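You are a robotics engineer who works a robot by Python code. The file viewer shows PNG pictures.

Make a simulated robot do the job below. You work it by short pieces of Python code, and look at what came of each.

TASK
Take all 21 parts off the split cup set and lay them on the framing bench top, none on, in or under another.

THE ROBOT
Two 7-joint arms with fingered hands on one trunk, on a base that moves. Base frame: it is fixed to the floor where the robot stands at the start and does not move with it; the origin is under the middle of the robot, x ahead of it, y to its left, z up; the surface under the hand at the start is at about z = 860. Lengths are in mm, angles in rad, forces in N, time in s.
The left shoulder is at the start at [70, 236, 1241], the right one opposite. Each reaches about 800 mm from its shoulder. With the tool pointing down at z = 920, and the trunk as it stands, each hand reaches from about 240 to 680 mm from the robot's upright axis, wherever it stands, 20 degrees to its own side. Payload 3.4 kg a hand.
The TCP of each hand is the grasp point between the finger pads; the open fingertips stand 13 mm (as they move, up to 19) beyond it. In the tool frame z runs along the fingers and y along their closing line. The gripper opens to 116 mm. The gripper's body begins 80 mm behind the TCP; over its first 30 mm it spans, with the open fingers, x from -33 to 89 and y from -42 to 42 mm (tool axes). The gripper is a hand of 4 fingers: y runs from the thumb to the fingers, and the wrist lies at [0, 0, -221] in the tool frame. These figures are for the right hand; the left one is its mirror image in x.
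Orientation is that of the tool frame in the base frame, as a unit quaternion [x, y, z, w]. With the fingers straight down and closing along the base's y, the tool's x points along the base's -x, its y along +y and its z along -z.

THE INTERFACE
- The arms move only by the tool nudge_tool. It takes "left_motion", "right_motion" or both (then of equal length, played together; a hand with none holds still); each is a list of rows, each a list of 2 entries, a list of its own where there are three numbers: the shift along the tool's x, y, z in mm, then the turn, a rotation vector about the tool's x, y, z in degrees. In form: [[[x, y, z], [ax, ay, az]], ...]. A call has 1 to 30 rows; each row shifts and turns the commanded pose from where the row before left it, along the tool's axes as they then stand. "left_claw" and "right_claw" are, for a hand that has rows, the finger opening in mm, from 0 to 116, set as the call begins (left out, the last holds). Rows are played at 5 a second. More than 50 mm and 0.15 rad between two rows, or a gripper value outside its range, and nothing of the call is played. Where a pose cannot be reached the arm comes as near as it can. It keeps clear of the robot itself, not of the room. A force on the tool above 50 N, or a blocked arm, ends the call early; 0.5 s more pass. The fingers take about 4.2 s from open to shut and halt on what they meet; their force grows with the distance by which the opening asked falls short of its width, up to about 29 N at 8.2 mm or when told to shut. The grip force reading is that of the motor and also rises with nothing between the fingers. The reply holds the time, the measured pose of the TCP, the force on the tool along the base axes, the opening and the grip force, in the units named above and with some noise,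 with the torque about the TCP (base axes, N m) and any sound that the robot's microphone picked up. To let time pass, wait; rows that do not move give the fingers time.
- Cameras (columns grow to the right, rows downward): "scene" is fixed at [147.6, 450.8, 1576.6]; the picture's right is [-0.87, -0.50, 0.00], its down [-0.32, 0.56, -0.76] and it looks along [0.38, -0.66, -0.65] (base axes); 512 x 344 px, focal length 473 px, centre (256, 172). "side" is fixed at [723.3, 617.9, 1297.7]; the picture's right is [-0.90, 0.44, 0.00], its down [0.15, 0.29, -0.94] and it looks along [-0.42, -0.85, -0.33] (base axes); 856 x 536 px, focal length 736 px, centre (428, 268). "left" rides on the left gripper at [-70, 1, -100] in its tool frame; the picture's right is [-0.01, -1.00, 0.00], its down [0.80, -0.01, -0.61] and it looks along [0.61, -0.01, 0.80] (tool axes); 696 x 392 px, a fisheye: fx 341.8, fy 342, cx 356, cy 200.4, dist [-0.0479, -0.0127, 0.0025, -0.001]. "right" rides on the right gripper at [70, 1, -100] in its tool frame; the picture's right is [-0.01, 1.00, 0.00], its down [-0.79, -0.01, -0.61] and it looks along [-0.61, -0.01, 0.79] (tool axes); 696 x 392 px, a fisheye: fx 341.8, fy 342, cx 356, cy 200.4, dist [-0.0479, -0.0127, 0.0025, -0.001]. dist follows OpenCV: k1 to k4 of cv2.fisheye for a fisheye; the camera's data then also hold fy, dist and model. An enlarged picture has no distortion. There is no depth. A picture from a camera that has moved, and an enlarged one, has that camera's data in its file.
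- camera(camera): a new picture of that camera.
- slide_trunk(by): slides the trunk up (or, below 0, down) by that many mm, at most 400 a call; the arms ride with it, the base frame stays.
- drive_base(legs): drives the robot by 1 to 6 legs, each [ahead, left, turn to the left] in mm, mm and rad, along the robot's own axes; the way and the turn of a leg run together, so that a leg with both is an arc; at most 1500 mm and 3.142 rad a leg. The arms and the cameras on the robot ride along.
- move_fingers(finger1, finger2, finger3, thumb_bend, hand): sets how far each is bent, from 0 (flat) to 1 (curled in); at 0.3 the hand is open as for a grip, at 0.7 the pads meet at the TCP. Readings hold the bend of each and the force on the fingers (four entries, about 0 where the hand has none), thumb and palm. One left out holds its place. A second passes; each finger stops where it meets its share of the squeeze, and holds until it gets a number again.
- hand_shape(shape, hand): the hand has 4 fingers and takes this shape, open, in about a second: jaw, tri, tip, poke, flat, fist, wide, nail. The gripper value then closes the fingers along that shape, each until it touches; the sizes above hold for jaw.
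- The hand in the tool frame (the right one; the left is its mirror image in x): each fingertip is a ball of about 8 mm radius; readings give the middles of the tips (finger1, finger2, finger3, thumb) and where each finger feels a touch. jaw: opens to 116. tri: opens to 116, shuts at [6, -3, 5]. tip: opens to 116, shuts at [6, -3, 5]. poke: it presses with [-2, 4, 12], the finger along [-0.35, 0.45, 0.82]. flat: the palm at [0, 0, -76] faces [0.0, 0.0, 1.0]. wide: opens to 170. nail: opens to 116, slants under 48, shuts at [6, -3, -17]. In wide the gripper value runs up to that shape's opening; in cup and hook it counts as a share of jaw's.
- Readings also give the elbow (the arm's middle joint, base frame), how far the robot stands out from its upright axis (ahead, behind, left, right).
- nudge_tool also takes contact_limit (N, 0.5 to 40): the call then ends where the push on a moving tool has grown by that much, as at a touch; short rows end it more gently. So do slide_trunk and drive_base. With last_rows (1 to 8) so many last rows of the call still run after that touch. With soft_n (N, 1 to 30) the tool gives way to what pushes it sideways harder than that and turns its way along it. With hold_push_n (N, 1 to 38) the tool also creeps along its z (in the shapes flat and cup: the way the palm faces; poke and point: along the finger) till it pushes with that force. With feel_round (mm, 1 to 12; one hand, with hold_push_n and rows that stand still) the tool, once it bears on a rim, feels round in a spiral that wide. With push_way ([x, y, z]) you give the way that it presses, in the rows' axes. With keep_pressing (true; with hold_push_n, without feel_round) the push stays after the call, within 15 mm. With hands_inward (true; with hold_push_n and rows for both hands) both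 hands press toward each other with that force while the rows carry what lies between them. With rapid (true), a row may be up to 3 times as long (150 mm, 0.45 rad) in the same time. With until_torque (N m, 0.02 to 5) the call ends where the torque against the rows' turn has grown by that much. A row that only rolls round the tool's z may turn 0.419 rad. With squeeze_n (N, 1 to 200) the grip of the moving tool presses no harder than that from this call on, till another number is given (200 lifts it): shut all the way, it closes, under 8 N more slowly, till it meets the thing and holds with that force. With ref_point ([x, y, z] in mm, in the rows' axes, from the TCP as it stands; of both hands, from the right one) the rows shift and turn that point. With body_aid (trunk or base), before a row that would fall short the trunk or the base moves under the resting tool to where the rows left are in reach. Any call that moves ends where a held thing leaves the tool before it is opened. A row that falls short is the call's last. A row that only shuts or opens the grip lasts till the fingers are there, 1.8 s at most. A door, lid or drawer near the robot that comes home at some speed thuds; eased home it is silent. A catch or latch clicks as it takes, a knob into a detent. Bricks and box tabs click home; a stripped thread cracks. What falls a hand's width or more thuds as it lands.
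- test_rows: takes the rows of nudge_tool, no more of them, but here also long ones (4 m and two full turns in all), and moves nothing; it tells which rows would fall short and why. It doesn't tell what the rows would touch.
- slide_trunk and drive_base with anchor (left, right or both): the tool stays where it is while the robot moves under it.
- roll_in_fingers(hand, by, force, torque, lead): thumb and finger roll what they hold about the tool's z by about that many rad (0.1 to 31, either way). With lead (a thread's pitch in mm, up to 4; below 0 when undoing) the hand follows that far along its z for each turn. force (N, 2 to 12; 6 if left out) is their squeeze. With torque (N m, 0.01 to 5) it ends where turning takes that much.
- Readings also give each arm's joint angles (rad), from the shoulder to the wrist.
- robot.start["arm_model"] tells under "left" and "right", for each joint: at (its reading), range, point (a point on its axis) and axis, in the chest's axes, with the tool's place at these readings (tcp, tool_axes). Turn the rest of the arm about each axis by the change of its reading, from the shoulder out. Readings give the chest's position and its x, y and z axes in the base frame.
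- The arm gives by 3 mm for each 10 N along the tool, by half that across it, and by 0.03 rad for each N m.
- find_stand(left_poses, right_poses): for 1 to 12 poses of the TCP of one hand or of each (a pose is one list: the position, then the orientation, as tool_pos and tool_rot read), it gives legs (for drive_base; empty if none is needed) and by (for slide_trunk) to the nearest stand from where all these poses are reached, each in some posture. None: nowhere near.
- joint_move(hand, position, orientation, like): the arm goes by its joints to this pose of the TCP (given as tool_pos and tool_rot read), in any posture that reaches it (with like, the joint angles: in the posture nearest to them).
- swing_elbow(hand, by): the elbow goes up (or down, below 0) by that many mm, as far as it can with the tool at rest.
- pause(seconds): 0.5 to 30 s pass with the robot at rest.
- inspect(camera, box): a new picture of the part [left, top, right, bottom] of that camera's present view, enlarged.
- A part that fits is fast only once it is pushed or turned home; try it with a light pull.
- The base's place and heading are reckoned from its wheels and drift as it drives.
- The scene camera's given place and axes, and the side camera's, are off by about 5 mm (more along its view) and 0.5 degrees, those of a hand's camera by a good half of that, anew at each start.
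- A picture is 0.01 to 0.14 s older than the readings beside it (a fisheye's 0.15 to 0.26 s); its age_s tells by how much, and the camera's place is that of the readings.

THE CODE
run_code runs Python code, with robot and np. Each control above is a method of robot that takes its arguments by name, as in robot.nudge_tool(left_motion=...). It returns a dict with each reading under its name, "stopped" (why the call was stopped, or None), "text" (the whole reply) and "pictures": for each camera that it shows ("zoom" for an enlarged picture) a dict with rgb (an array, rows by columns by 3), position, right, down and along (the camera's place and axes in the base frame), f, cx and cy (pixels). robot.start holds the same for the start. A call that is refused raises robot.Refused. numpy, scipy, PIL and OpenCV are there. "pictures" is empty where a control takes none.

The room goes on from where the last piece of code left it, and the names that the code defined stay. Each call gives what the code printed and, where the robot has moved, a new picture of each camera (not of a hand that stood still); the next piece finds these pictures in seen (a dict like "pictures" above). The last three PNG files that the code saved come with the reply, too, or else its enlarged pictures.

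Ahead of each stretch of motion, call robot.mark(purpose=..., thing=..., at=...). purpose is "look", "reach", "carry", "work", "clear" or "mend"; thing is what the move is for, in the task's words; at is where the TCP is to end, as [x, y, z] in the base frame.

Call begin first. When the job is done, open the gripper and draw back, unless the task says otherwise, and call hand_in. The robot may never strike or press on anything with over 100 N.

Request:
begin()

```text
The code runs in /workdir/runs/start0.
time_s: 0.0
left_tool_pos: [530.3, 183.7, 1111.5]
left_tool_rot: [0.0, 1.0, -0.001, 0.0]
left_contact_force: [0.0, 0.4, -0.3]
left_ft_torque: [0.01, 0.0, 0.02]
left_opening: 115.7
left_grasp_force: 0.0
left_shape: jaw
left_bend: [0.3, 0.3, 0.3, 0.3]
left_finger forces: [0.0, 0.1, 0.0, 0.0, 0.0, 0.0]
left_fingertips: [[-18.6, 66.0, 5.3], [19.2, 65.7, 4.9], [19.2, -65.9, 4.5], [-19.2, -66.3, 5.5]]
left_joint angles: [1.637, 0.651, -1.375, 1.464, -1.545, 1.808, -0.75]
left_elbow: [305.8, 379.2, 1262.1]
right_tool_pos: [536.5, -225.6, 1201.5]
right_tool_rot: [0.0, 1.0, 0.0, -0.001]
right_contact_force: [0.0, 0.6, -0.8]
right_ft_torque: [0.02, 0.01, 0.0]
right_opening: 116.1
right_grasp_force: 0.0
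right_shape: jaw
right_bend: [0.3, 0.3, 0.3, 0.3]
right_finger forces: [0.0, 0.1, 0.0, 0.1, 0.0, 0.0]
right_fingertips: [[19.2, 66.4, 4.8], [-19.3, 65.6, 5.4], [-18.7, -65.7, 5.2], [19.6, -65.4, 4.8]]
right_joint angles: [1.878, 0.658, -1.459, 1.286, -1.414, 1.922, 2.241]
right_elbow: [288.8, -378.4, 1315.5]
trunk travel left (down, up): [-748.0, 192.0]
robot x, y, heading: [-1.9, -0.6, -0.004]
stands out: [625.0, 263.0, 450.0, 449.0]
chest position: [3.9, 0.4, 1241.7]
chest axes: [[1.0, 0.0, -0.0034], [0.0, 1.0, 0.0001], [0.0034, -0.0001, 1.0]]
at 0 s; pictures: scene, right, left, side
```

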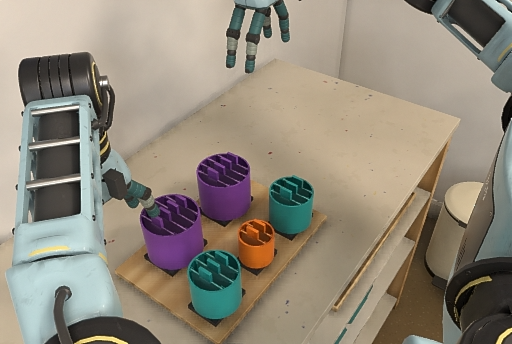

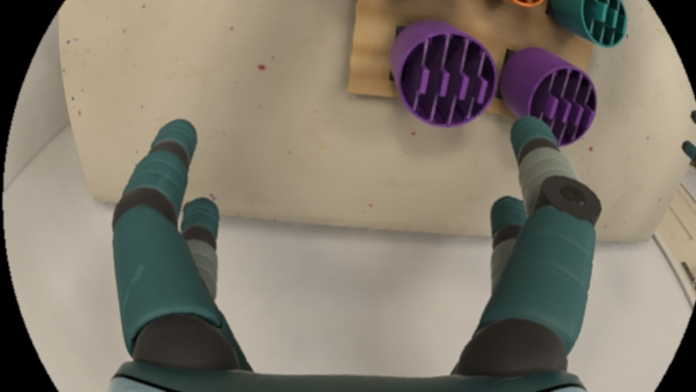

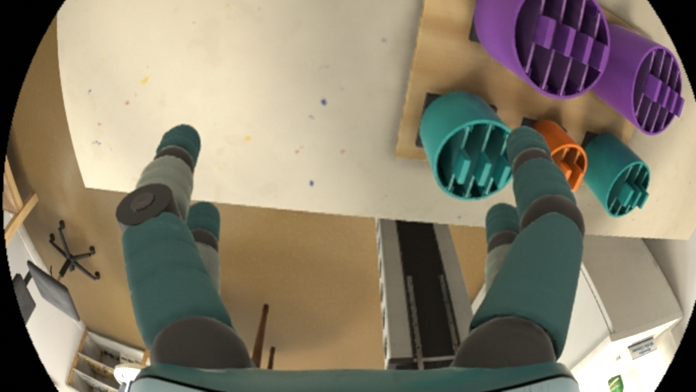

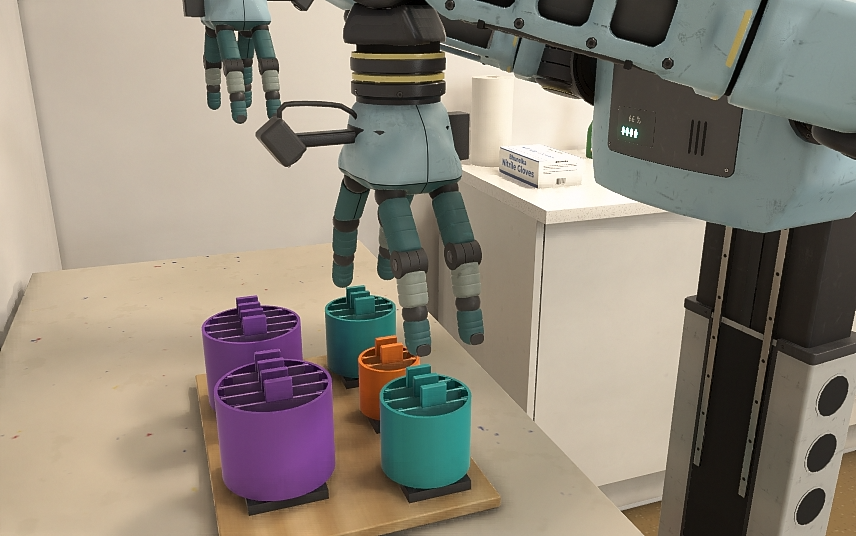

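```python
from PIL import Image
print(robot.start.keys())
def sv(p,name):
    Image.fromarray(p['rgb']).save(name)
r=robot.inspect(camera='side',box=[180,260,520,536]); z1=r['pictures']['zoom']; sv(z1,'a.png'); print({k:v for k,v in z1.items() if k!='rgb'}, z1['rgb'].shape)
r=robot.inspect(camera='scene',box=[105,140,335,344]); z2=r['pictures']['zoom']; sv(z2,'b.png'); print({k:v for k,v in z2.items() if k!='rgb'}, z2['rgb'].shape)
r=robot.inspect(camera='left',box=[390,0,696,230]); z3=r['pictures']['zoom']; sv(z3,'c.png'); print({k:v for k,v in z3.items() if k!='rgb'}, z3['rgb'].shape)
print(r['text'])
print(robot.start['arm_model'])
```

```text
dict_keys(['stopped', 'text', 'time_s', 'left_tool_pos', 'left_tool_rot', 'left_contact_force', 'left_ft_torque', 'left_opening', 'left_grasp_force', 'left_shape', 'left_bend', 'left_finger forces', 'left_fingertips', 'left_joint angles', 'left_elbow', 'right_tool_pos', 'right_tool_rot', 'right_contact_force', 'right_ft_torque', 'right_opening', 'right_grasp_force', 'right_shape', 'right_bend', 'right_finger forces', 'right_fingertips', 'right_joint angles', 'right_elbow', 'trunk travel left (down, up)', 'robot x, y, heading', 'stands out', 'chest position', 'chest axes', 'pictures', 'arm_model'])
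{'position': array([ 723.3,  617.9, 1297.7]), 'right': array([-0.8957,  0.4447,  0.    ]), 'down': array([ 0.1464,  0.295 , -0.9442]), 'along': array([-0.4199, -0.8457, -0.3293]), 'f': 1430.0, 'cx': 579.5, 'cy': 15.5, 'age_s': 0.042} (536, 856, 3)
{'position': array([ 147.6,  450.8, 1576.6]), 'right': array([-0.8659, -0.5002,  0.    ]), 'down': array([-0.3235,  0.5601, -0.7626]), 'along': array([ 0.3815, -0.6604, -0.6468]), 'f': 796.9, 'cx': 316.7, 'cy': 54.0, 'age_s': 0.048} (344, 512, 3)
{'position': array([ 599.8,  183. , 1209.9]), 'right': array([ 9.7e-03, -1.0e+00,  7.0e-04]), 'down': array([-0.7941, -0.0074,  0.6077]), 'along': array([-0.6077, -0.0064, -0.7942]), 'f': 302.0, 'cx': 48.1, 'cy': 647.6, 'age_s': 0.222} (696, 696, 3)
0.88 times; it has an f, cx and cy of its own
{'left': {'at': [1.63625, 0.65153, -1.37602, 1.46381, -1.54462, 1.80799, -0.75032], 'range': [[-1.15192, 2.96706], [-0.40143, 2.56563], [-2.56563, 2.56563], [0.03491, 2.51327], [-2.86234, 2.86234], [-2.00713, 2.00713], [-3.00197, 3.00197]], 'point': [[65.8, 169.3, 0.3], [65.8, 236.2, 0.3], [130.9, 286.0, 4.8], [299.4, 379.7, 22.0], [384.5, 330.4, 46.0], [521.1, 183.7, 95.2], [521.4, 183.6, 40.2]], 'axis': [[0.0, -1.0, 0.0001], [-0.0688, 0.0001, 0.9976], [-0.7932, -0.6064, -0.0547], [0.1846, -0.154, -0.9707], [-0.6616, 0.7108, -0.2386], [0.7313, 0.682, 0.004], [-0.0055, 0.0001, 1.0]], 'slides': [False, False, False, False, False, False, False], 'tcp': [522.3, 183.6, -126.2], 'tool_axes': [[-1.0, -0.0003, -0.0055], [-0.0003, 1.0, -0.0001], [0.0055, -0.0001, -1.0]]}, 'right': {'at': [1.87745, 0.65834, -1.4584, 1.28683, -1.41424, 1.92196, 2.24048], 'range': [[-1.15192, 2.96706], [-0.40143, 2.56563], [-2.56563, 2.56563], [0.03491, 2.51327], [-2.86234, 2.86234], [-2.00713, 2.00713], [-3.00197, 3.00197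]], 'point': [[65.8, -169.1, 0.3], [65.8, -236.0, 0.3], [127.6, -286.2, 20.1], [287.5, -380.8, 74.7], [375.1, -347.3, 112.8], [526.6, -227.0, 184.7], [526.9, -227.0, 129.7]], 'axis': [[0.0, -1.0, 0.0001], [0.305, -0.0001, -0.9523], [0.7533, -0.6118, 0.2413], [-0.3685, -0.0886, 0.9254], [0.7341, 0.5831, 0.3481], [-0.6209, 0.7839, -0.0036], [0.0058, -0.0001, -1.0]], 'slides': [False, False, False, False, False, False, False], 'tcp': [527.9, -227.0, -36.7], 'tool_axes': [[-1.0, -0.0002, -0.0058], [-0.0002, 1.0, -0.0001], [0.0058, -0.0001, -1.0]]}}
at 0 s; pictures: a.png, b.png, c.png
```

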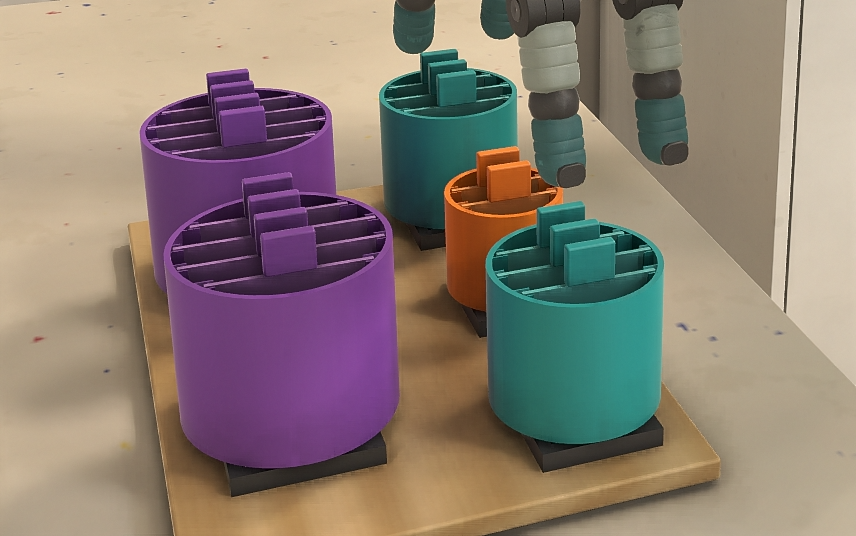

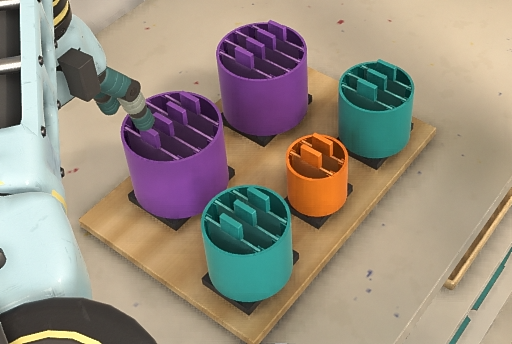

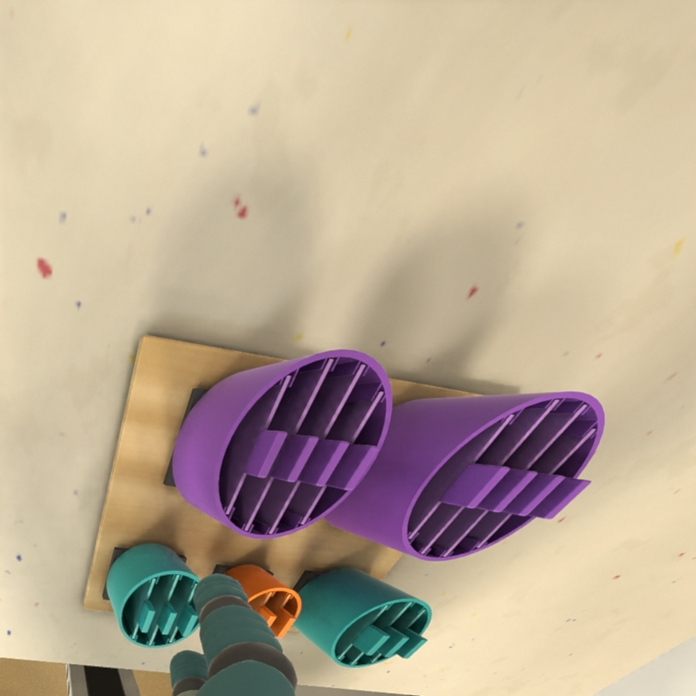

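```python
def zoom(cam,box,name=None):
    r=robot.inspect(camera=cam,box=box); z=r['pictures']['zoom']
    if name: sv(z,name)
    return z
zA=zoom('side',[200,335,350,429],'a.png')
zB=zoom('side',[350,330,500,424],'b.png')
zC=zoom('side',[200,440,510,536],'c.png')
for z in (zA,zB,zC): print(z['f'],z['cx'],z['cy'],z['rgb'].shape)
```

```text
4198.6 1300.4 -382.0 (536, 856, 3)
4198.6 445.1 -353.5 (536, 856, 3)
2033.2 629.6 -204.0 (536, 856, 3)
at 0 s; pictures: a.png, b.png, c.png
```

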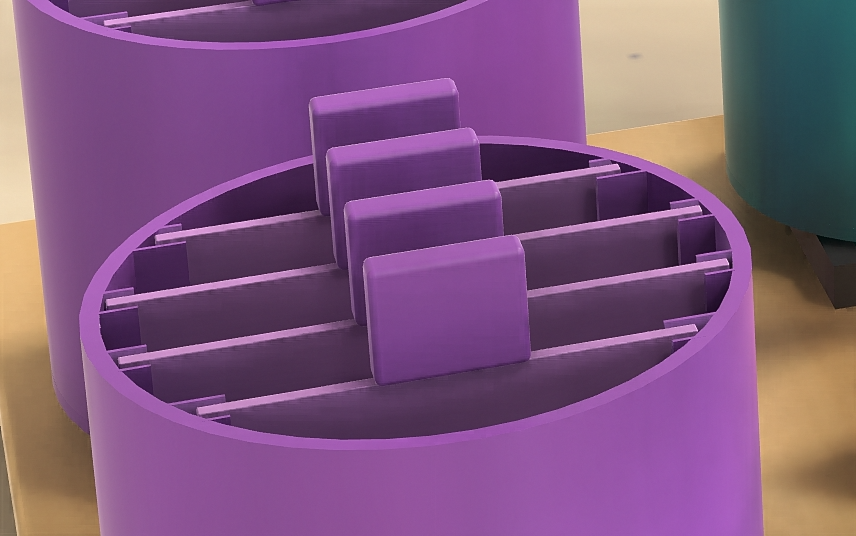

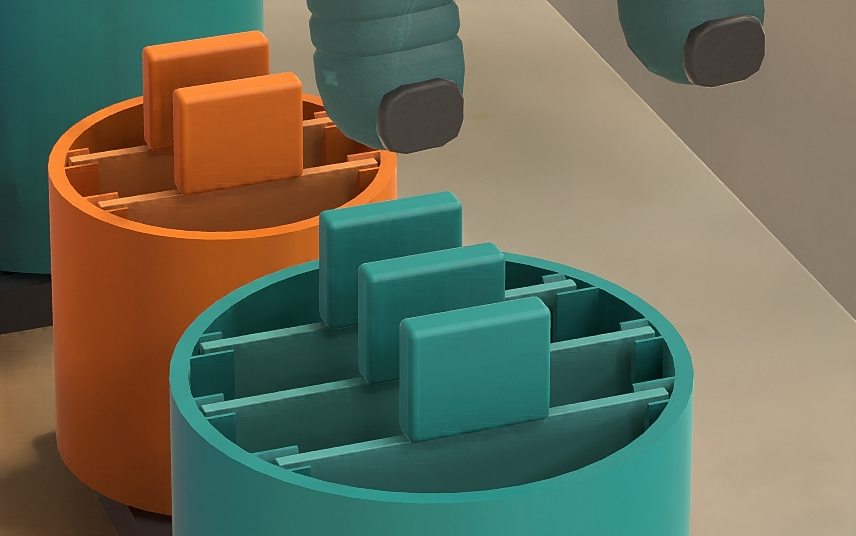

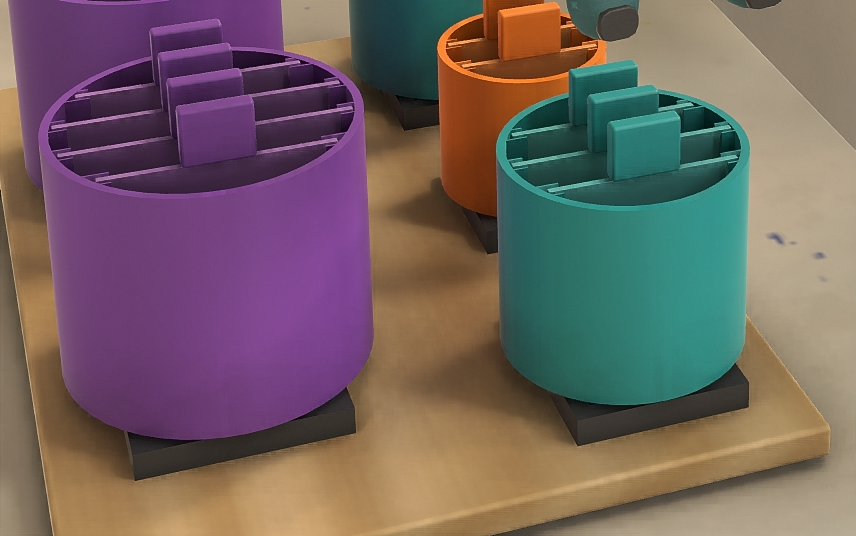

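```python
zD=zoom('side',[190,280,333,370],'a.png')
zE=zoom('side',[295,270,438,360],'b.png')
zF=zoom('right',[340,0,640,160],'c.png')
for z in (zD,zE,zF): print({k:v for k,v in z.items() if k!='rgb'},z['rgb'].shape)
for c,p in robot.start['pictures'].items(): print(c,{k:v for k,v in p.items() if k!='rgb'})
```

```text
{'position': array([ 723.3,  617.9, 1297.7]), 'right': array([-0.8957,  0.4447,  0.    ]), 'down': array([ 0.1464,  0.295 , -0.9442]), 'along': array([-0.4199, -0.8457, -0.3293]), 'f': 4385.2, 'cx': 1419.6, 'cy': -71.5, 'age_s': 0.042} (536, 856, 3)
{'position': array([ 723.3,  617.9, 1297.7]), 'right': array([-0.8957,  0.4447,  0.    ]), 'down': array([ 0.1464,  0.295 , -0.9442]), 'along': array([-0.4199, -0.8457, -0.3293]), 'f': 4385.2, 'cx': 794.3, 'cy': -11.9, 'age_s': 0.042} (536, 856, 3)
{'position': array([ 465.5, -227.9, 1301.7]), 'right': array([ 0.0092,  1.    , -0.    ]), 'down': array([ 0.7958, -0.0072,  0.6054]), 'along': array([ 0.6054, -0.0056, -0.7959]), 'f': 421.4, 'cx': 22.8, 'cy': 610.2, 'age_s': 0.239} (696, 696, 3)
scene {'position': array([ 147.6,  450.8, 1576.6]), 'right': array([-0.8659, -0.5002,  0.    ]), 'down': array([-0.3235,  0.5601, -0.7626]), 'along': array([ 0.3815, -0.6604, -0.6468]), 'f': 472.6, 'cx': 256.0, 'cy': 172.0, 'age_s': 0.048}
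right {'position': array([ 465.5, -227.9, 1301.7]), 'right': array([ 0.0092,  1.    , -0.    ]), 'down': array([ 0.7958, -0.0072,  0.6054]), 'along': array([ 0.6054, -0.0056, -0.7959]), 'f': 341.8, 'cx': 356.0, 'cy': 200.4, 'fy': 342.0, 'dist': array([-0.0479, -0.0127,  0.0025, -0.001 ]), 'model': 'fisheye', 'age_s': 0.239}
left {'position': array([ 599.8,  183. , 1209.9]), 'right': array([ 9.7e-03, -1.0e+00,  7.0e-04]), 'down': array([-0.7941, -0.0074,  0.6077]), 'along': array([-0.6077, -0.0064, -0.7942]), 'f': 341.8, 'cx': 356.0, 'cy': 200.4, 'fy': 342.0, 'dist': array([-0.0479, -0.0127,  0.0025, -0.001 ]), 'model': 'fisheye', 'age_s': 0.222}
side {'position': array([ 723.3,  617.9, 1297.7]), 'right': array([-0.8957,  0.4447,  0.    ]), 'down': array([ 0.1464,  0.295 , -0.9442]), 'along': array([-0.4199, -0.8457, -0.3293]), 'f': 736.3, 'cx': 428.0, 'cy': 268.0, 'age_s': 0.042}
at 0 s; pictures: a.png, b.png, c.png
```

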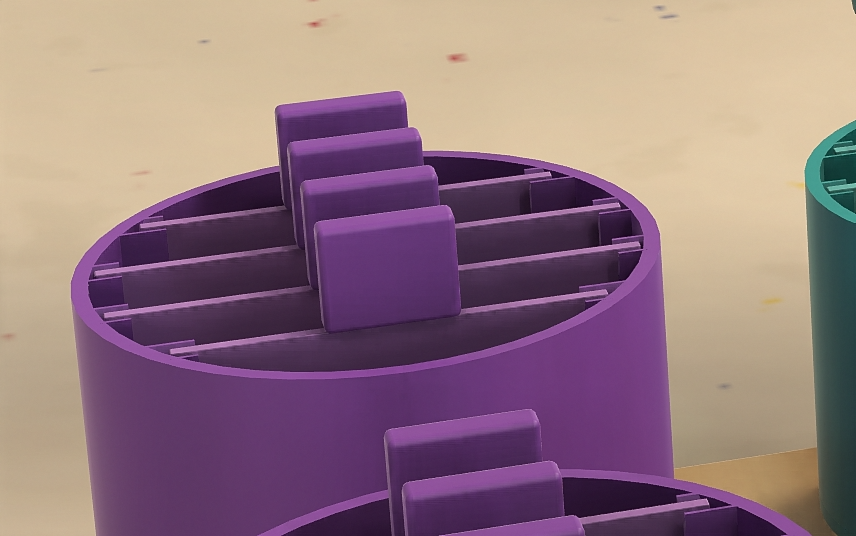

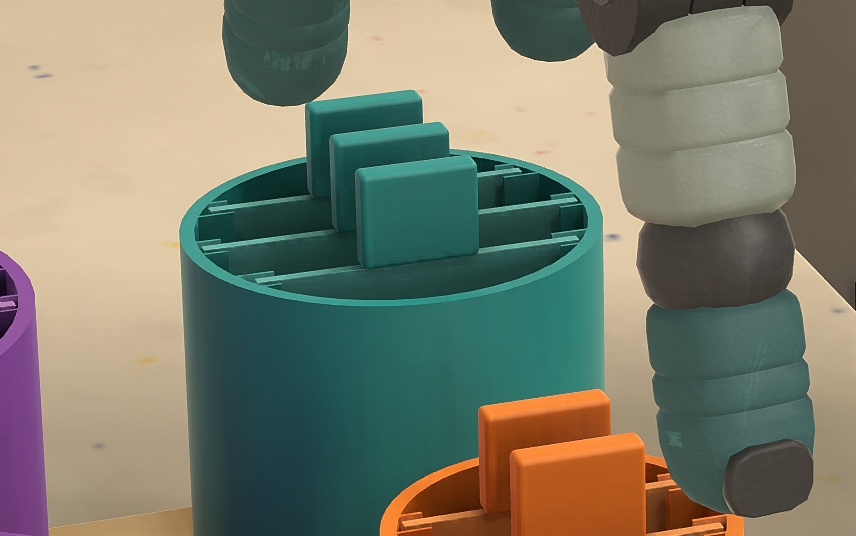

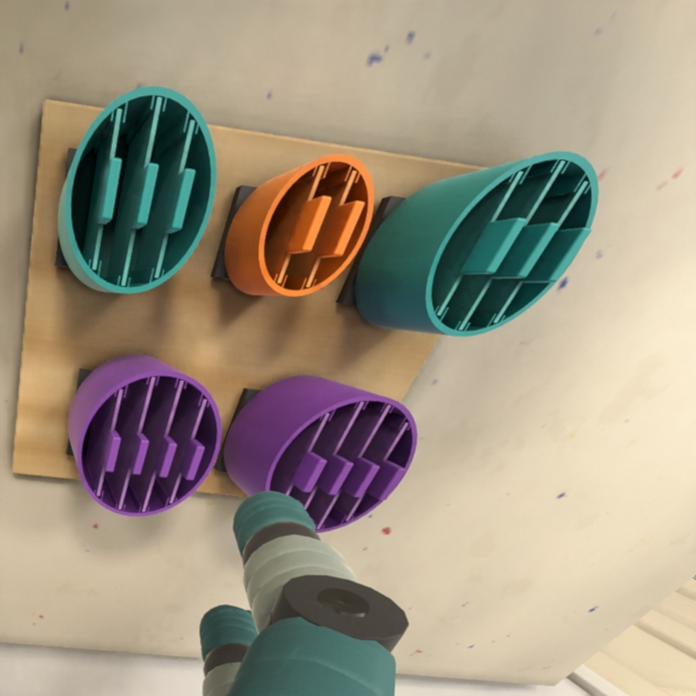

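```python
import cv2
def up(p,name,s=2):
    im=Image.fromarray(p['rgb']); im=im.resize((int(im.width*s),int(im.height*s)),Image.LANCZOS); im.save(name)
zG=zoom('scene',[180,145,266,203]); up(zG,'a.png')
zH=zoom('scene',[230,170,330,250]); up(zH,'b.png')
zI=zoom('scene',[130,185,250,290]); up(zI,'c.png')
for z in (zG,zH,zI): print(z['f'],z['cx'],z['cy'],z['rgb'].shape)
```

```text
2802.8 451.7 160.1 (344, 512, 3)
2032.0 152.8 8.6 (344, 512, 3)
1548.2 472.2 -42.6 (344, 512, 3)
at 0 s; pictures: a.png, b.png, c.png
```

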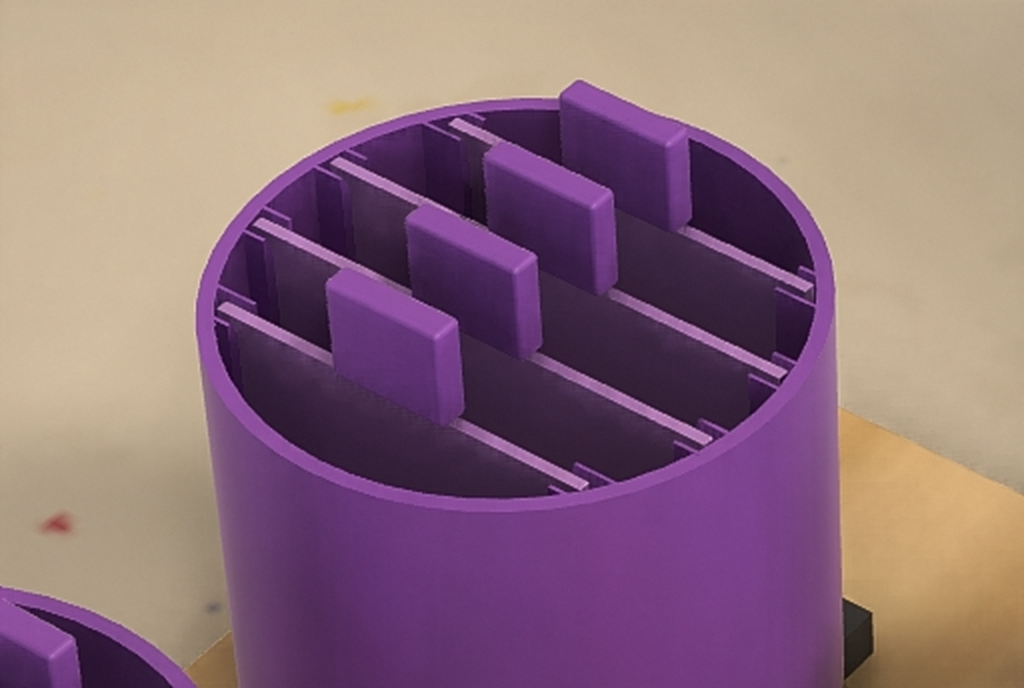

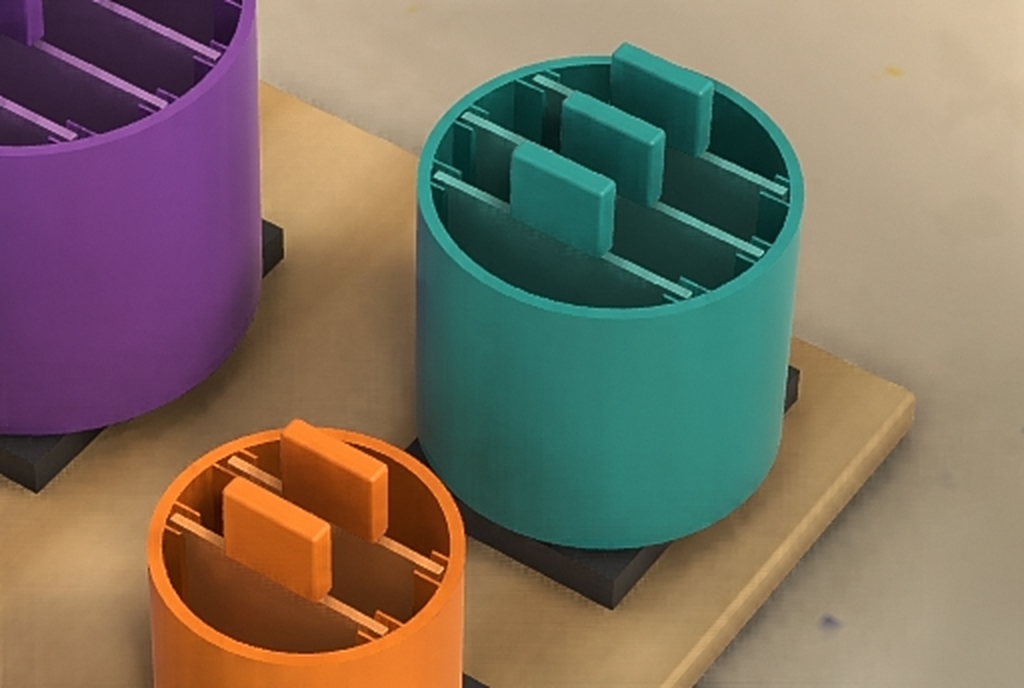

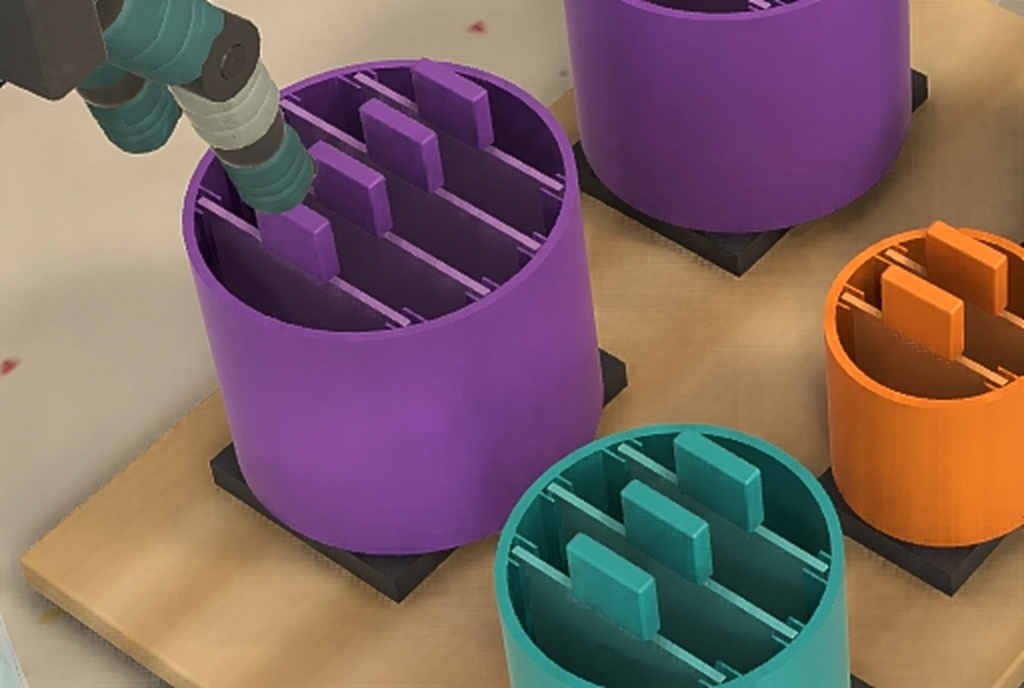

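```python
from scipy.spatial.transform import Rotation as Rot
from scipy.optimize import least_squares
def camR(p): return np.array([p['right'],p['down'],p['along']],float)
def proj(p,X):
    X=np.atleast_2d(X).astype(float); c=(X-p['position'])@camR(p).T
    if p.get('model')=='fisheye':
        r=np.hypot(c[:,0],c[:,1]); th=np.arctan2(r,c[:,2]); k=p['dist']
        td=th*(1+k[0]*th**2+k[1]*th**4+k[2]*th**6+k[3]*th**8)
        return np.c_[p['cx']+p['f']*td*c[:,0]/r, p['cy']+p['fy']*td*c[:,1]/r]
    return np.c_[p['cx']+p['f']*c[:,0]/c[:,2], p['cy']+p['f']*c[:,1]/c[:,2]]
def ray(p,uv):
    u,v=uv
    if p.get('model')=='fisheye':
        a=(u-p['cx'])/p['f']; b=(v-p['cy'])/p['fy']; td=np.hypot(a,b); k=p['dist']; th=td
        for i in range(30): th=td/(1+k[0]*th**2+k[1]*th**4+k[2]*th**6+k[3]*th**8)
        d=np.array([np.sin(th)*a/td,np.sin(th)*b/td,np.cos(th)])
    else: d=np.array([(u-p['cx'])/p['f'],(v-p['cy'])/p['f'],1])
    d=d@camR(p); return d/np.linalg.norm(d)
def onz(p,uv,z):
    d=ray(p,uv); return p['position']+d*(z-p['position'][2])/d[2]
def tri(obs):
    A=np.zeros((3,3));b=np.zeros(3)
    for p,uv in obs:
        d=ray(p,uv); M=np.eye(3)-np.outer(d,d); A+=M; b+=M@p['position']
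    X=np.linalg.solve(A,b)
    e=[np.linalg.norm(np.cross(X-p['position'],ray(p,uv))) for p,uv in obs]
    return X,e
OBS=[]  # (cam, pic, key, uv)
def add(cam,p,cup,lst,s=1):
    for i,(f,n) in enumerate(lst):
        if f: OBS.append((cam,p,(cup,i,'f'),(np.array(f)+0.5)/s))
        if n: OBS.append((cam,p,(cup,i,'n'),(np.array(n)+0.5)/s))
add('side',zA,'PL',[((198,412),(696,328)),((119,361),(728,262)),((107,302),(701,208)),((156,239),(619,167))])
add('side',zD,'PR',[((171,352),(607,292)),((105,316),(639,244)),((95,273),(619,205)),((141,226),(550,174))])
add('side',zB,'TL',[((277,461),(667,391)),((203,408),(654,330)),((201,346),(576,283))])
add('side',zB,'O',[((99,204),(378,161)),((69,160),None)])
add('side',zE,'TR',[((256,281),(579,239)),((202,248),(579,200)),((208,209),(521,171))])
add('scene',zG,'PR',[((221,306),(585,487)),((257,221),(710,441)),((334,160),(784,376)),((452,121),(810,289))],2)
add('scene',zH,'TR',[((436,175),(689,296)),((463,116),(762,256)),((536,77),(786,192))],2)
add('scene',zH,'O',[((172,517),(385,632)),((231,460),(442,571))],2)
add('scene',zI,'PL',[((198,201),(408,324)),(None,(489,293)),((282,100),(540,249)),((356,75),(562,188))],2)
add('scene',zI,'TL',[((513,550),(722,680)),((549,487),(795,637)),((620,447),(826,570))],2)
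np.set_printoptions(precision=1,suppress=True,linewidth=160)
keys=sorted(set(o[2] for o in OBS))
for k in keys:
    ob=[(o[1],o[3]) for o in OBS if o[2]==k]
    if len(ob)>1: X,e=tri(ob); print(k,X,np.array(e))
zJ=zoom('right',[385,15,505,135],'a.png')
zK=zoom('left',[500,0,620,110],'b.png')
zL=zoom('left',[415,85,535,205],'c.png')
for z in (zJ,zK,zL): print({k:v for k,v in z.items() if k!='rgb'},z['rgb'].shape)
```

```text
('O', 0, 'f') [466.2 -44.3 939.9] [0.7 0.7]
('O', 0, 'n') [411.4 -38.6 939.6] [0.2 0.2]
('O', 1, 'f') [464.1 -65.  939.4] [0.6 0.6]
('PL', 0, 'f') [621.9  37.5 971.1] [1.4 1.4]
('PL', 0, 'n') [544.9  44.4 970.3] [1.2 1.2]
('PL', 1, 'n') [533.   25.  970.1] [1. 1.]
('PL', 2, 'f') [627.3  -4.9 970.9] [1. 1.]
('PL', 2, 'n') [530.8   5.1 970.2] [1.1 1.1]
('PL', 3, 'f') [615.6 -23.6 970.8] [1. 1.]
('PL', 3, 'n') [538.6 -16.2 970.3] [0.8 0.8]
('PR', 0, 'f') [ 606.  -114.1  971. ] [0.5 0.5]
('PR', 0, 'n') [ 529.1 -106.7  970.4] [0.4 0.4]
('PR', 1, 'f') [ 613.6 -135.4  971. ] [0.4 0.4]
('PR', 1, 'n') [ 517.3 -126.2  970.3] [0.2 0.2]
('PR', 2, 'f') [ 611.6 -155.6  971.1] [0.3 0.3]
('PR', 2, 'n') [ 515.2 -146.2  970.3] [0.2 0.2]
('PR', 3, 'f') [ 599.7 -174.6  971.1] [0.1 0.1]
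('PR', 3, 'n') [ 522.8 -167.4  970.4] [0.1 0.1]
('TL', 0, 'f') [485.6  81.5 955.3] [1.3 1.3]
('TL', 0, 'n') [418.8  88.2 954.9] [0.9 0.9]
('TL', 1, 'f') [489.5  60.7 955.3] [1.3 1.3]
('TL', 1, 'n') [410.4  68.6 954.6] [0.9 0.9]
('TL', 2, 'f') [481.3  40.7 954.9] [1.2 1.2]
('TL', 2, 'n') [414.3  47.8 954.7] [0.7 0.7]
('TR', 0, 'f') [ 461.1 -151.   954.9] [0.1 0.1]
('TR', 0, 'n') [ 394.2 -144.1  954.5] [0.4 0.4]
('TR', 1, 'f') [ 465.2 -171.5  955.1] [0.1 0.1]
('TR', 1, 'n') [ 385.7 -163.5  954.6] [0.4 0.4]
('TR', 2, 'f') [ 456.9 -192.   954.8] [0.1 0.1]
('TR', 2, 'n') [ 389.8 -185.1  954.3] [0.6 0.6]
{'position': array([ 465.5, -227.9, 1301.7]), 'right': array([ 0.,  1., -0.]), 'down': array([ 0.8, -0. ,  0.6]), 'along': array([ 0.6, -0. , -0.8]), 'f': 1442.5, 'cx': -107.1, 'cy': 976.2, 'age_s': 0.239} (696, 696, 3)
{'position': array([ 599.8,  183. , 1209.9]), 'right': array([ 0., -1.,  0.]), 'down': array([-0.8, -0. ,  0.6]), 'along': array([-0.6, -0. , -0.8]), 'f': 792.4, 'cx': -370.1, 'cy': 868.3, 'age_s': 0.222} (696, 696, 3)
{'position': array([ 599.8,  183. , 1209.9]), 'right': array([ 0., -1.,  0.]), 'down': array([-0.8, -0. ,  0.6]), 'along': array([-0.6, -0. , -0.8]), 'f': 1557.8, 'cx': -272.3, 'cy': 647.9, 'age_s': 0.222} (696, 696, 3)
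at 0 s; pictures: a.png, b.png, c.png
```

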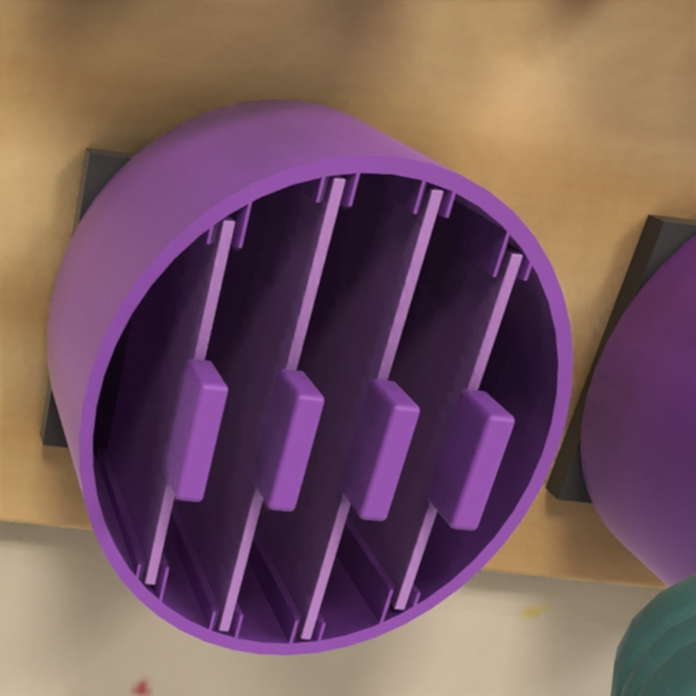

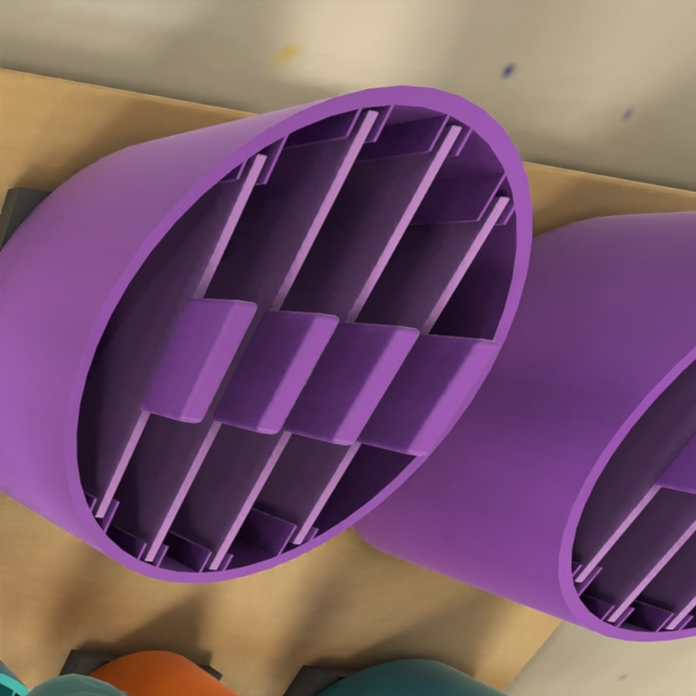

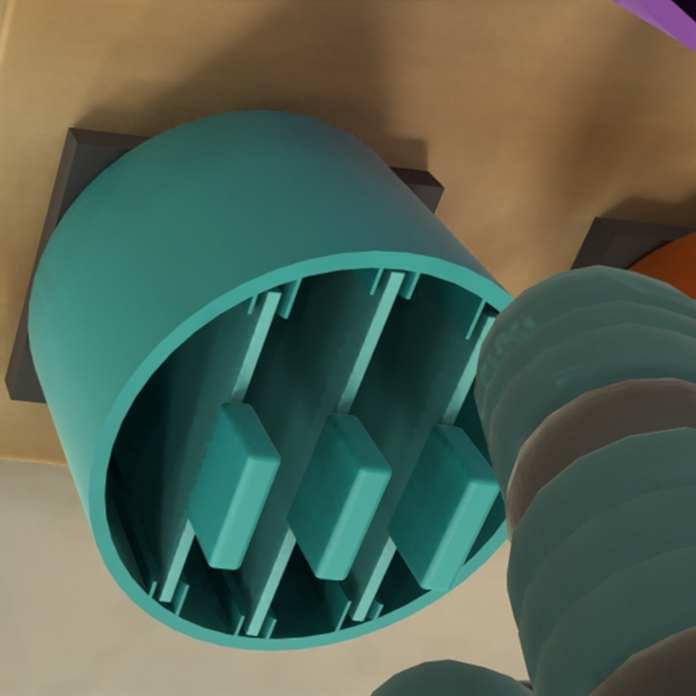

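```python
add('right',zJ,'PR',[((399,609),(516,254)),((305,639),(437,191)),((224,631),(339,179)),((150,584),(229,221))])
add('left',zK,'PL',[((261,156),(99,517)),((372,112),(148,560)),((456,127),(214,569)),((504,198),(298,543))])
add('left',zL,'TL',[((274,293),(164,601)),((398,273),(252,635)),((492,318),(357,620))])
S=robot.start
def tipsW(r,h): return np.array(r[h+'_tool_pos'])+Rot.from_quat(r[h+'_tool_rot']).apply(np.array(r[h+'_fingertips']))
def overlay(p,pts,name,rad=None,s=1):
    im=np.ascontiguousarray(p['rgb']).copy()
    if s!=1: im=cv2.resize(im,None,fx=s,fy=s,interpolation=cv2.INTER_CUBIC)
    pts=np.atleast_2d(pts)
    for X,uv in zip(pts,proj(p,pts)):
        d=(X-p['position'])@p['along']
        if d<=0 or abs(uv).max()>1e4: continue
        c=tuple(int(round(v)) for v in (uv*s-0.5)*16)
        cv2.circle(im,c,24,(255,0,0),-1,cv2.LINE_AA,4)
        if rad: cv2.circle(im,c,int(16*s*rad*p['f']/d),(255,255,0),1,cv2.LINE_AA,4)
    Image.fromarray(im).save(name)
T=np.vstack([tipsW(S,'left'),tipsW(S,'right')])
zM=zoom('side',[320,255,500,368]); overlay(zM,T,'a.png',8)
zN=zoom('side',[170,50,313,140]); overlay(zN,T,'b.png',8)
zO=zoom('scene',[205,10,305,80]); overlay(zO,T,'c.png',8,2)
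print(T); print(proj(zM,T[:4]),proj(zN,T[4:]),2*proj(zO,T[4:]))
```

```text
[[ 548.9  249.7 1106.1]
 [ 511.1  249.4 1106.5]
 [ 511.1  117.8 1107.1]
 [ 549.5  117.4 1106.1]
 [ 517.3 -159.2 1196.7]
 [ 555.8 -160.  1196.1]
 [ 555.2 -291.3 1196.3]
 [ 516.9 -291.  1196.7]]
[[454.6 426.7]
 [710.7 368.9]
 [316.9  69.8]
 [ 95.6 110.3]] [[629.7 372.2]
 [410.9 388.4]
 [264.  308.4]
 [456.4 296.4]] [[433.6 582.9]
 [245.3 531.1]
 [617.  251. ]
 [793.5 292.5]]
at 0 s; pictures: a.png, b.png, c.png
```

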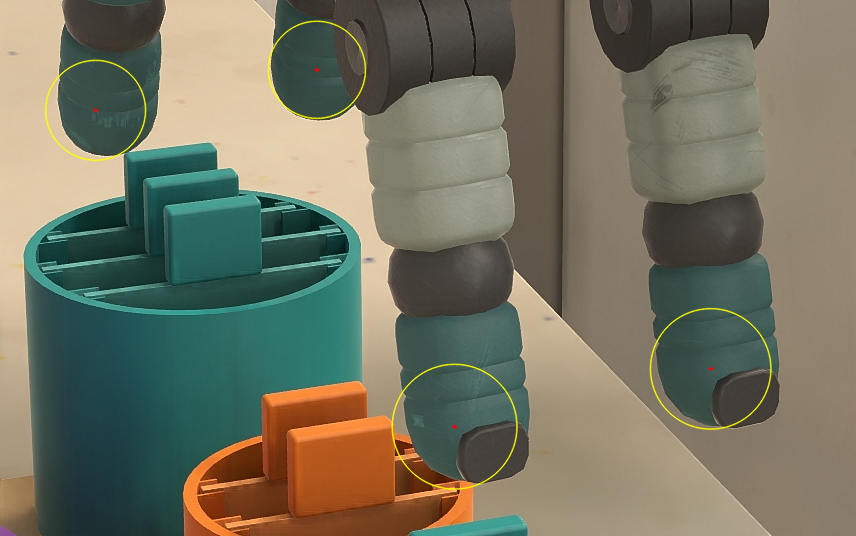

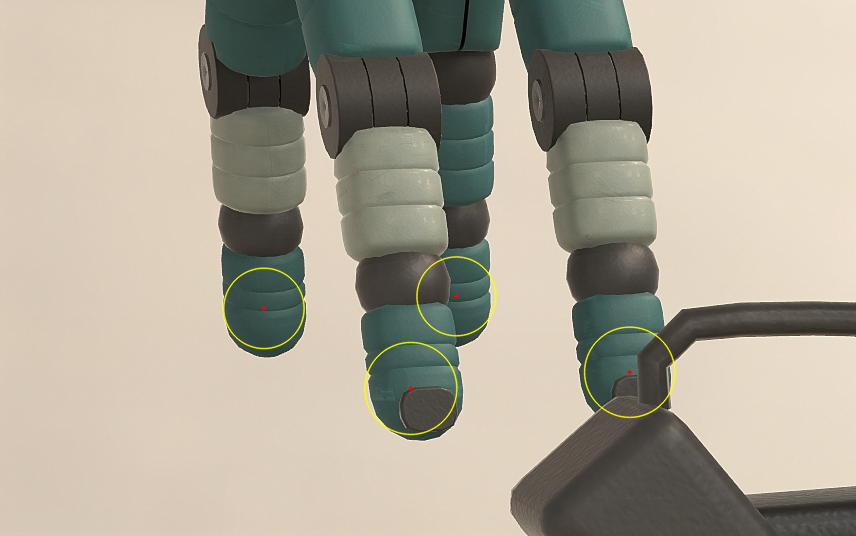

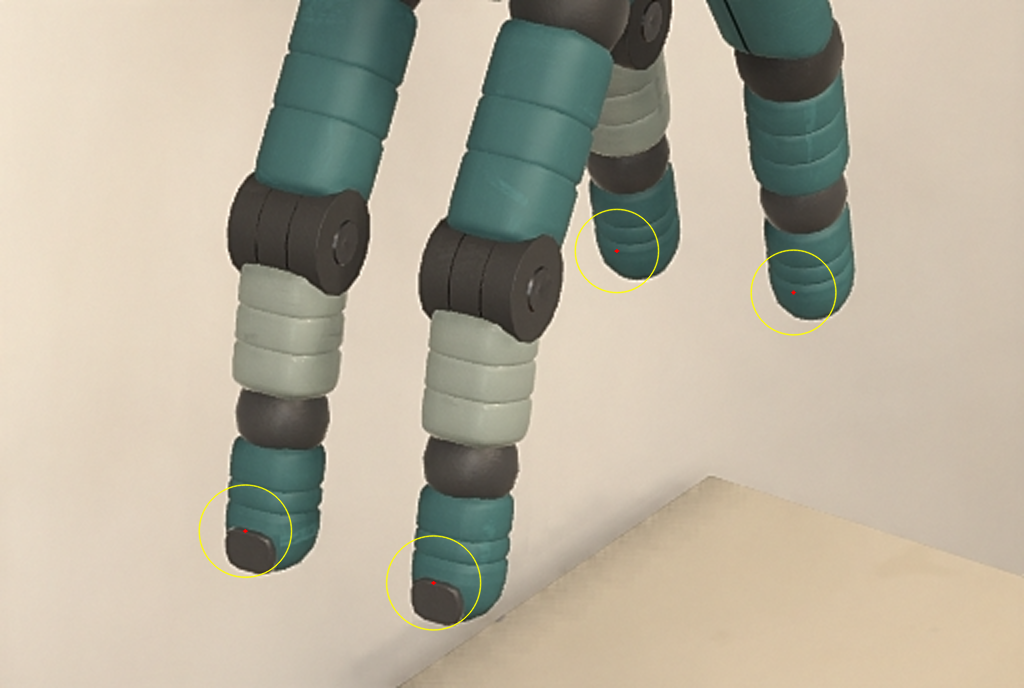

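```python
r=robot.camera(camera='left'); print(r.keys()); print(r['text'])
np.set_printoptions(precision=2,suppress=True,linewidth=160)
print(r['pictures']['left']['position'])
r=robot.camera(camera='right'); print(r['pictures']['right']['position'])
nomL=np.array([[-19,66,5],[19,66,5],[19,-66,5],[-19,-66,5.]]); nomR=nomL*[-1,1,1]
TLw=np.array(S['left_tool_pos'])+Rot.from_quat(S['left_tool_rot']).apply(nomL)
TRw=np.array(S['right_tool_pos'])+Rot.from_quat(S['right_tool_rot']).apply(nomR)
zP=zoom('left',[120,100,260,260]); overlay(zP,TLw,'a.png',8)
zQ=zoom('left',[450,100,590,260]); overlay(zQ,TLw,'b.png',8)
overlay(S['pictures']['right'],TRw,'c.png',None,2)
```

```text
dict_keys(['stopped', 'text', 'taken', 'pictures'])
taken
[ 599.8  183.  1209.9]
[ 465.5 -227.9 1301.7]
at 0 s; pictures: a.png, b.png, c.png
```

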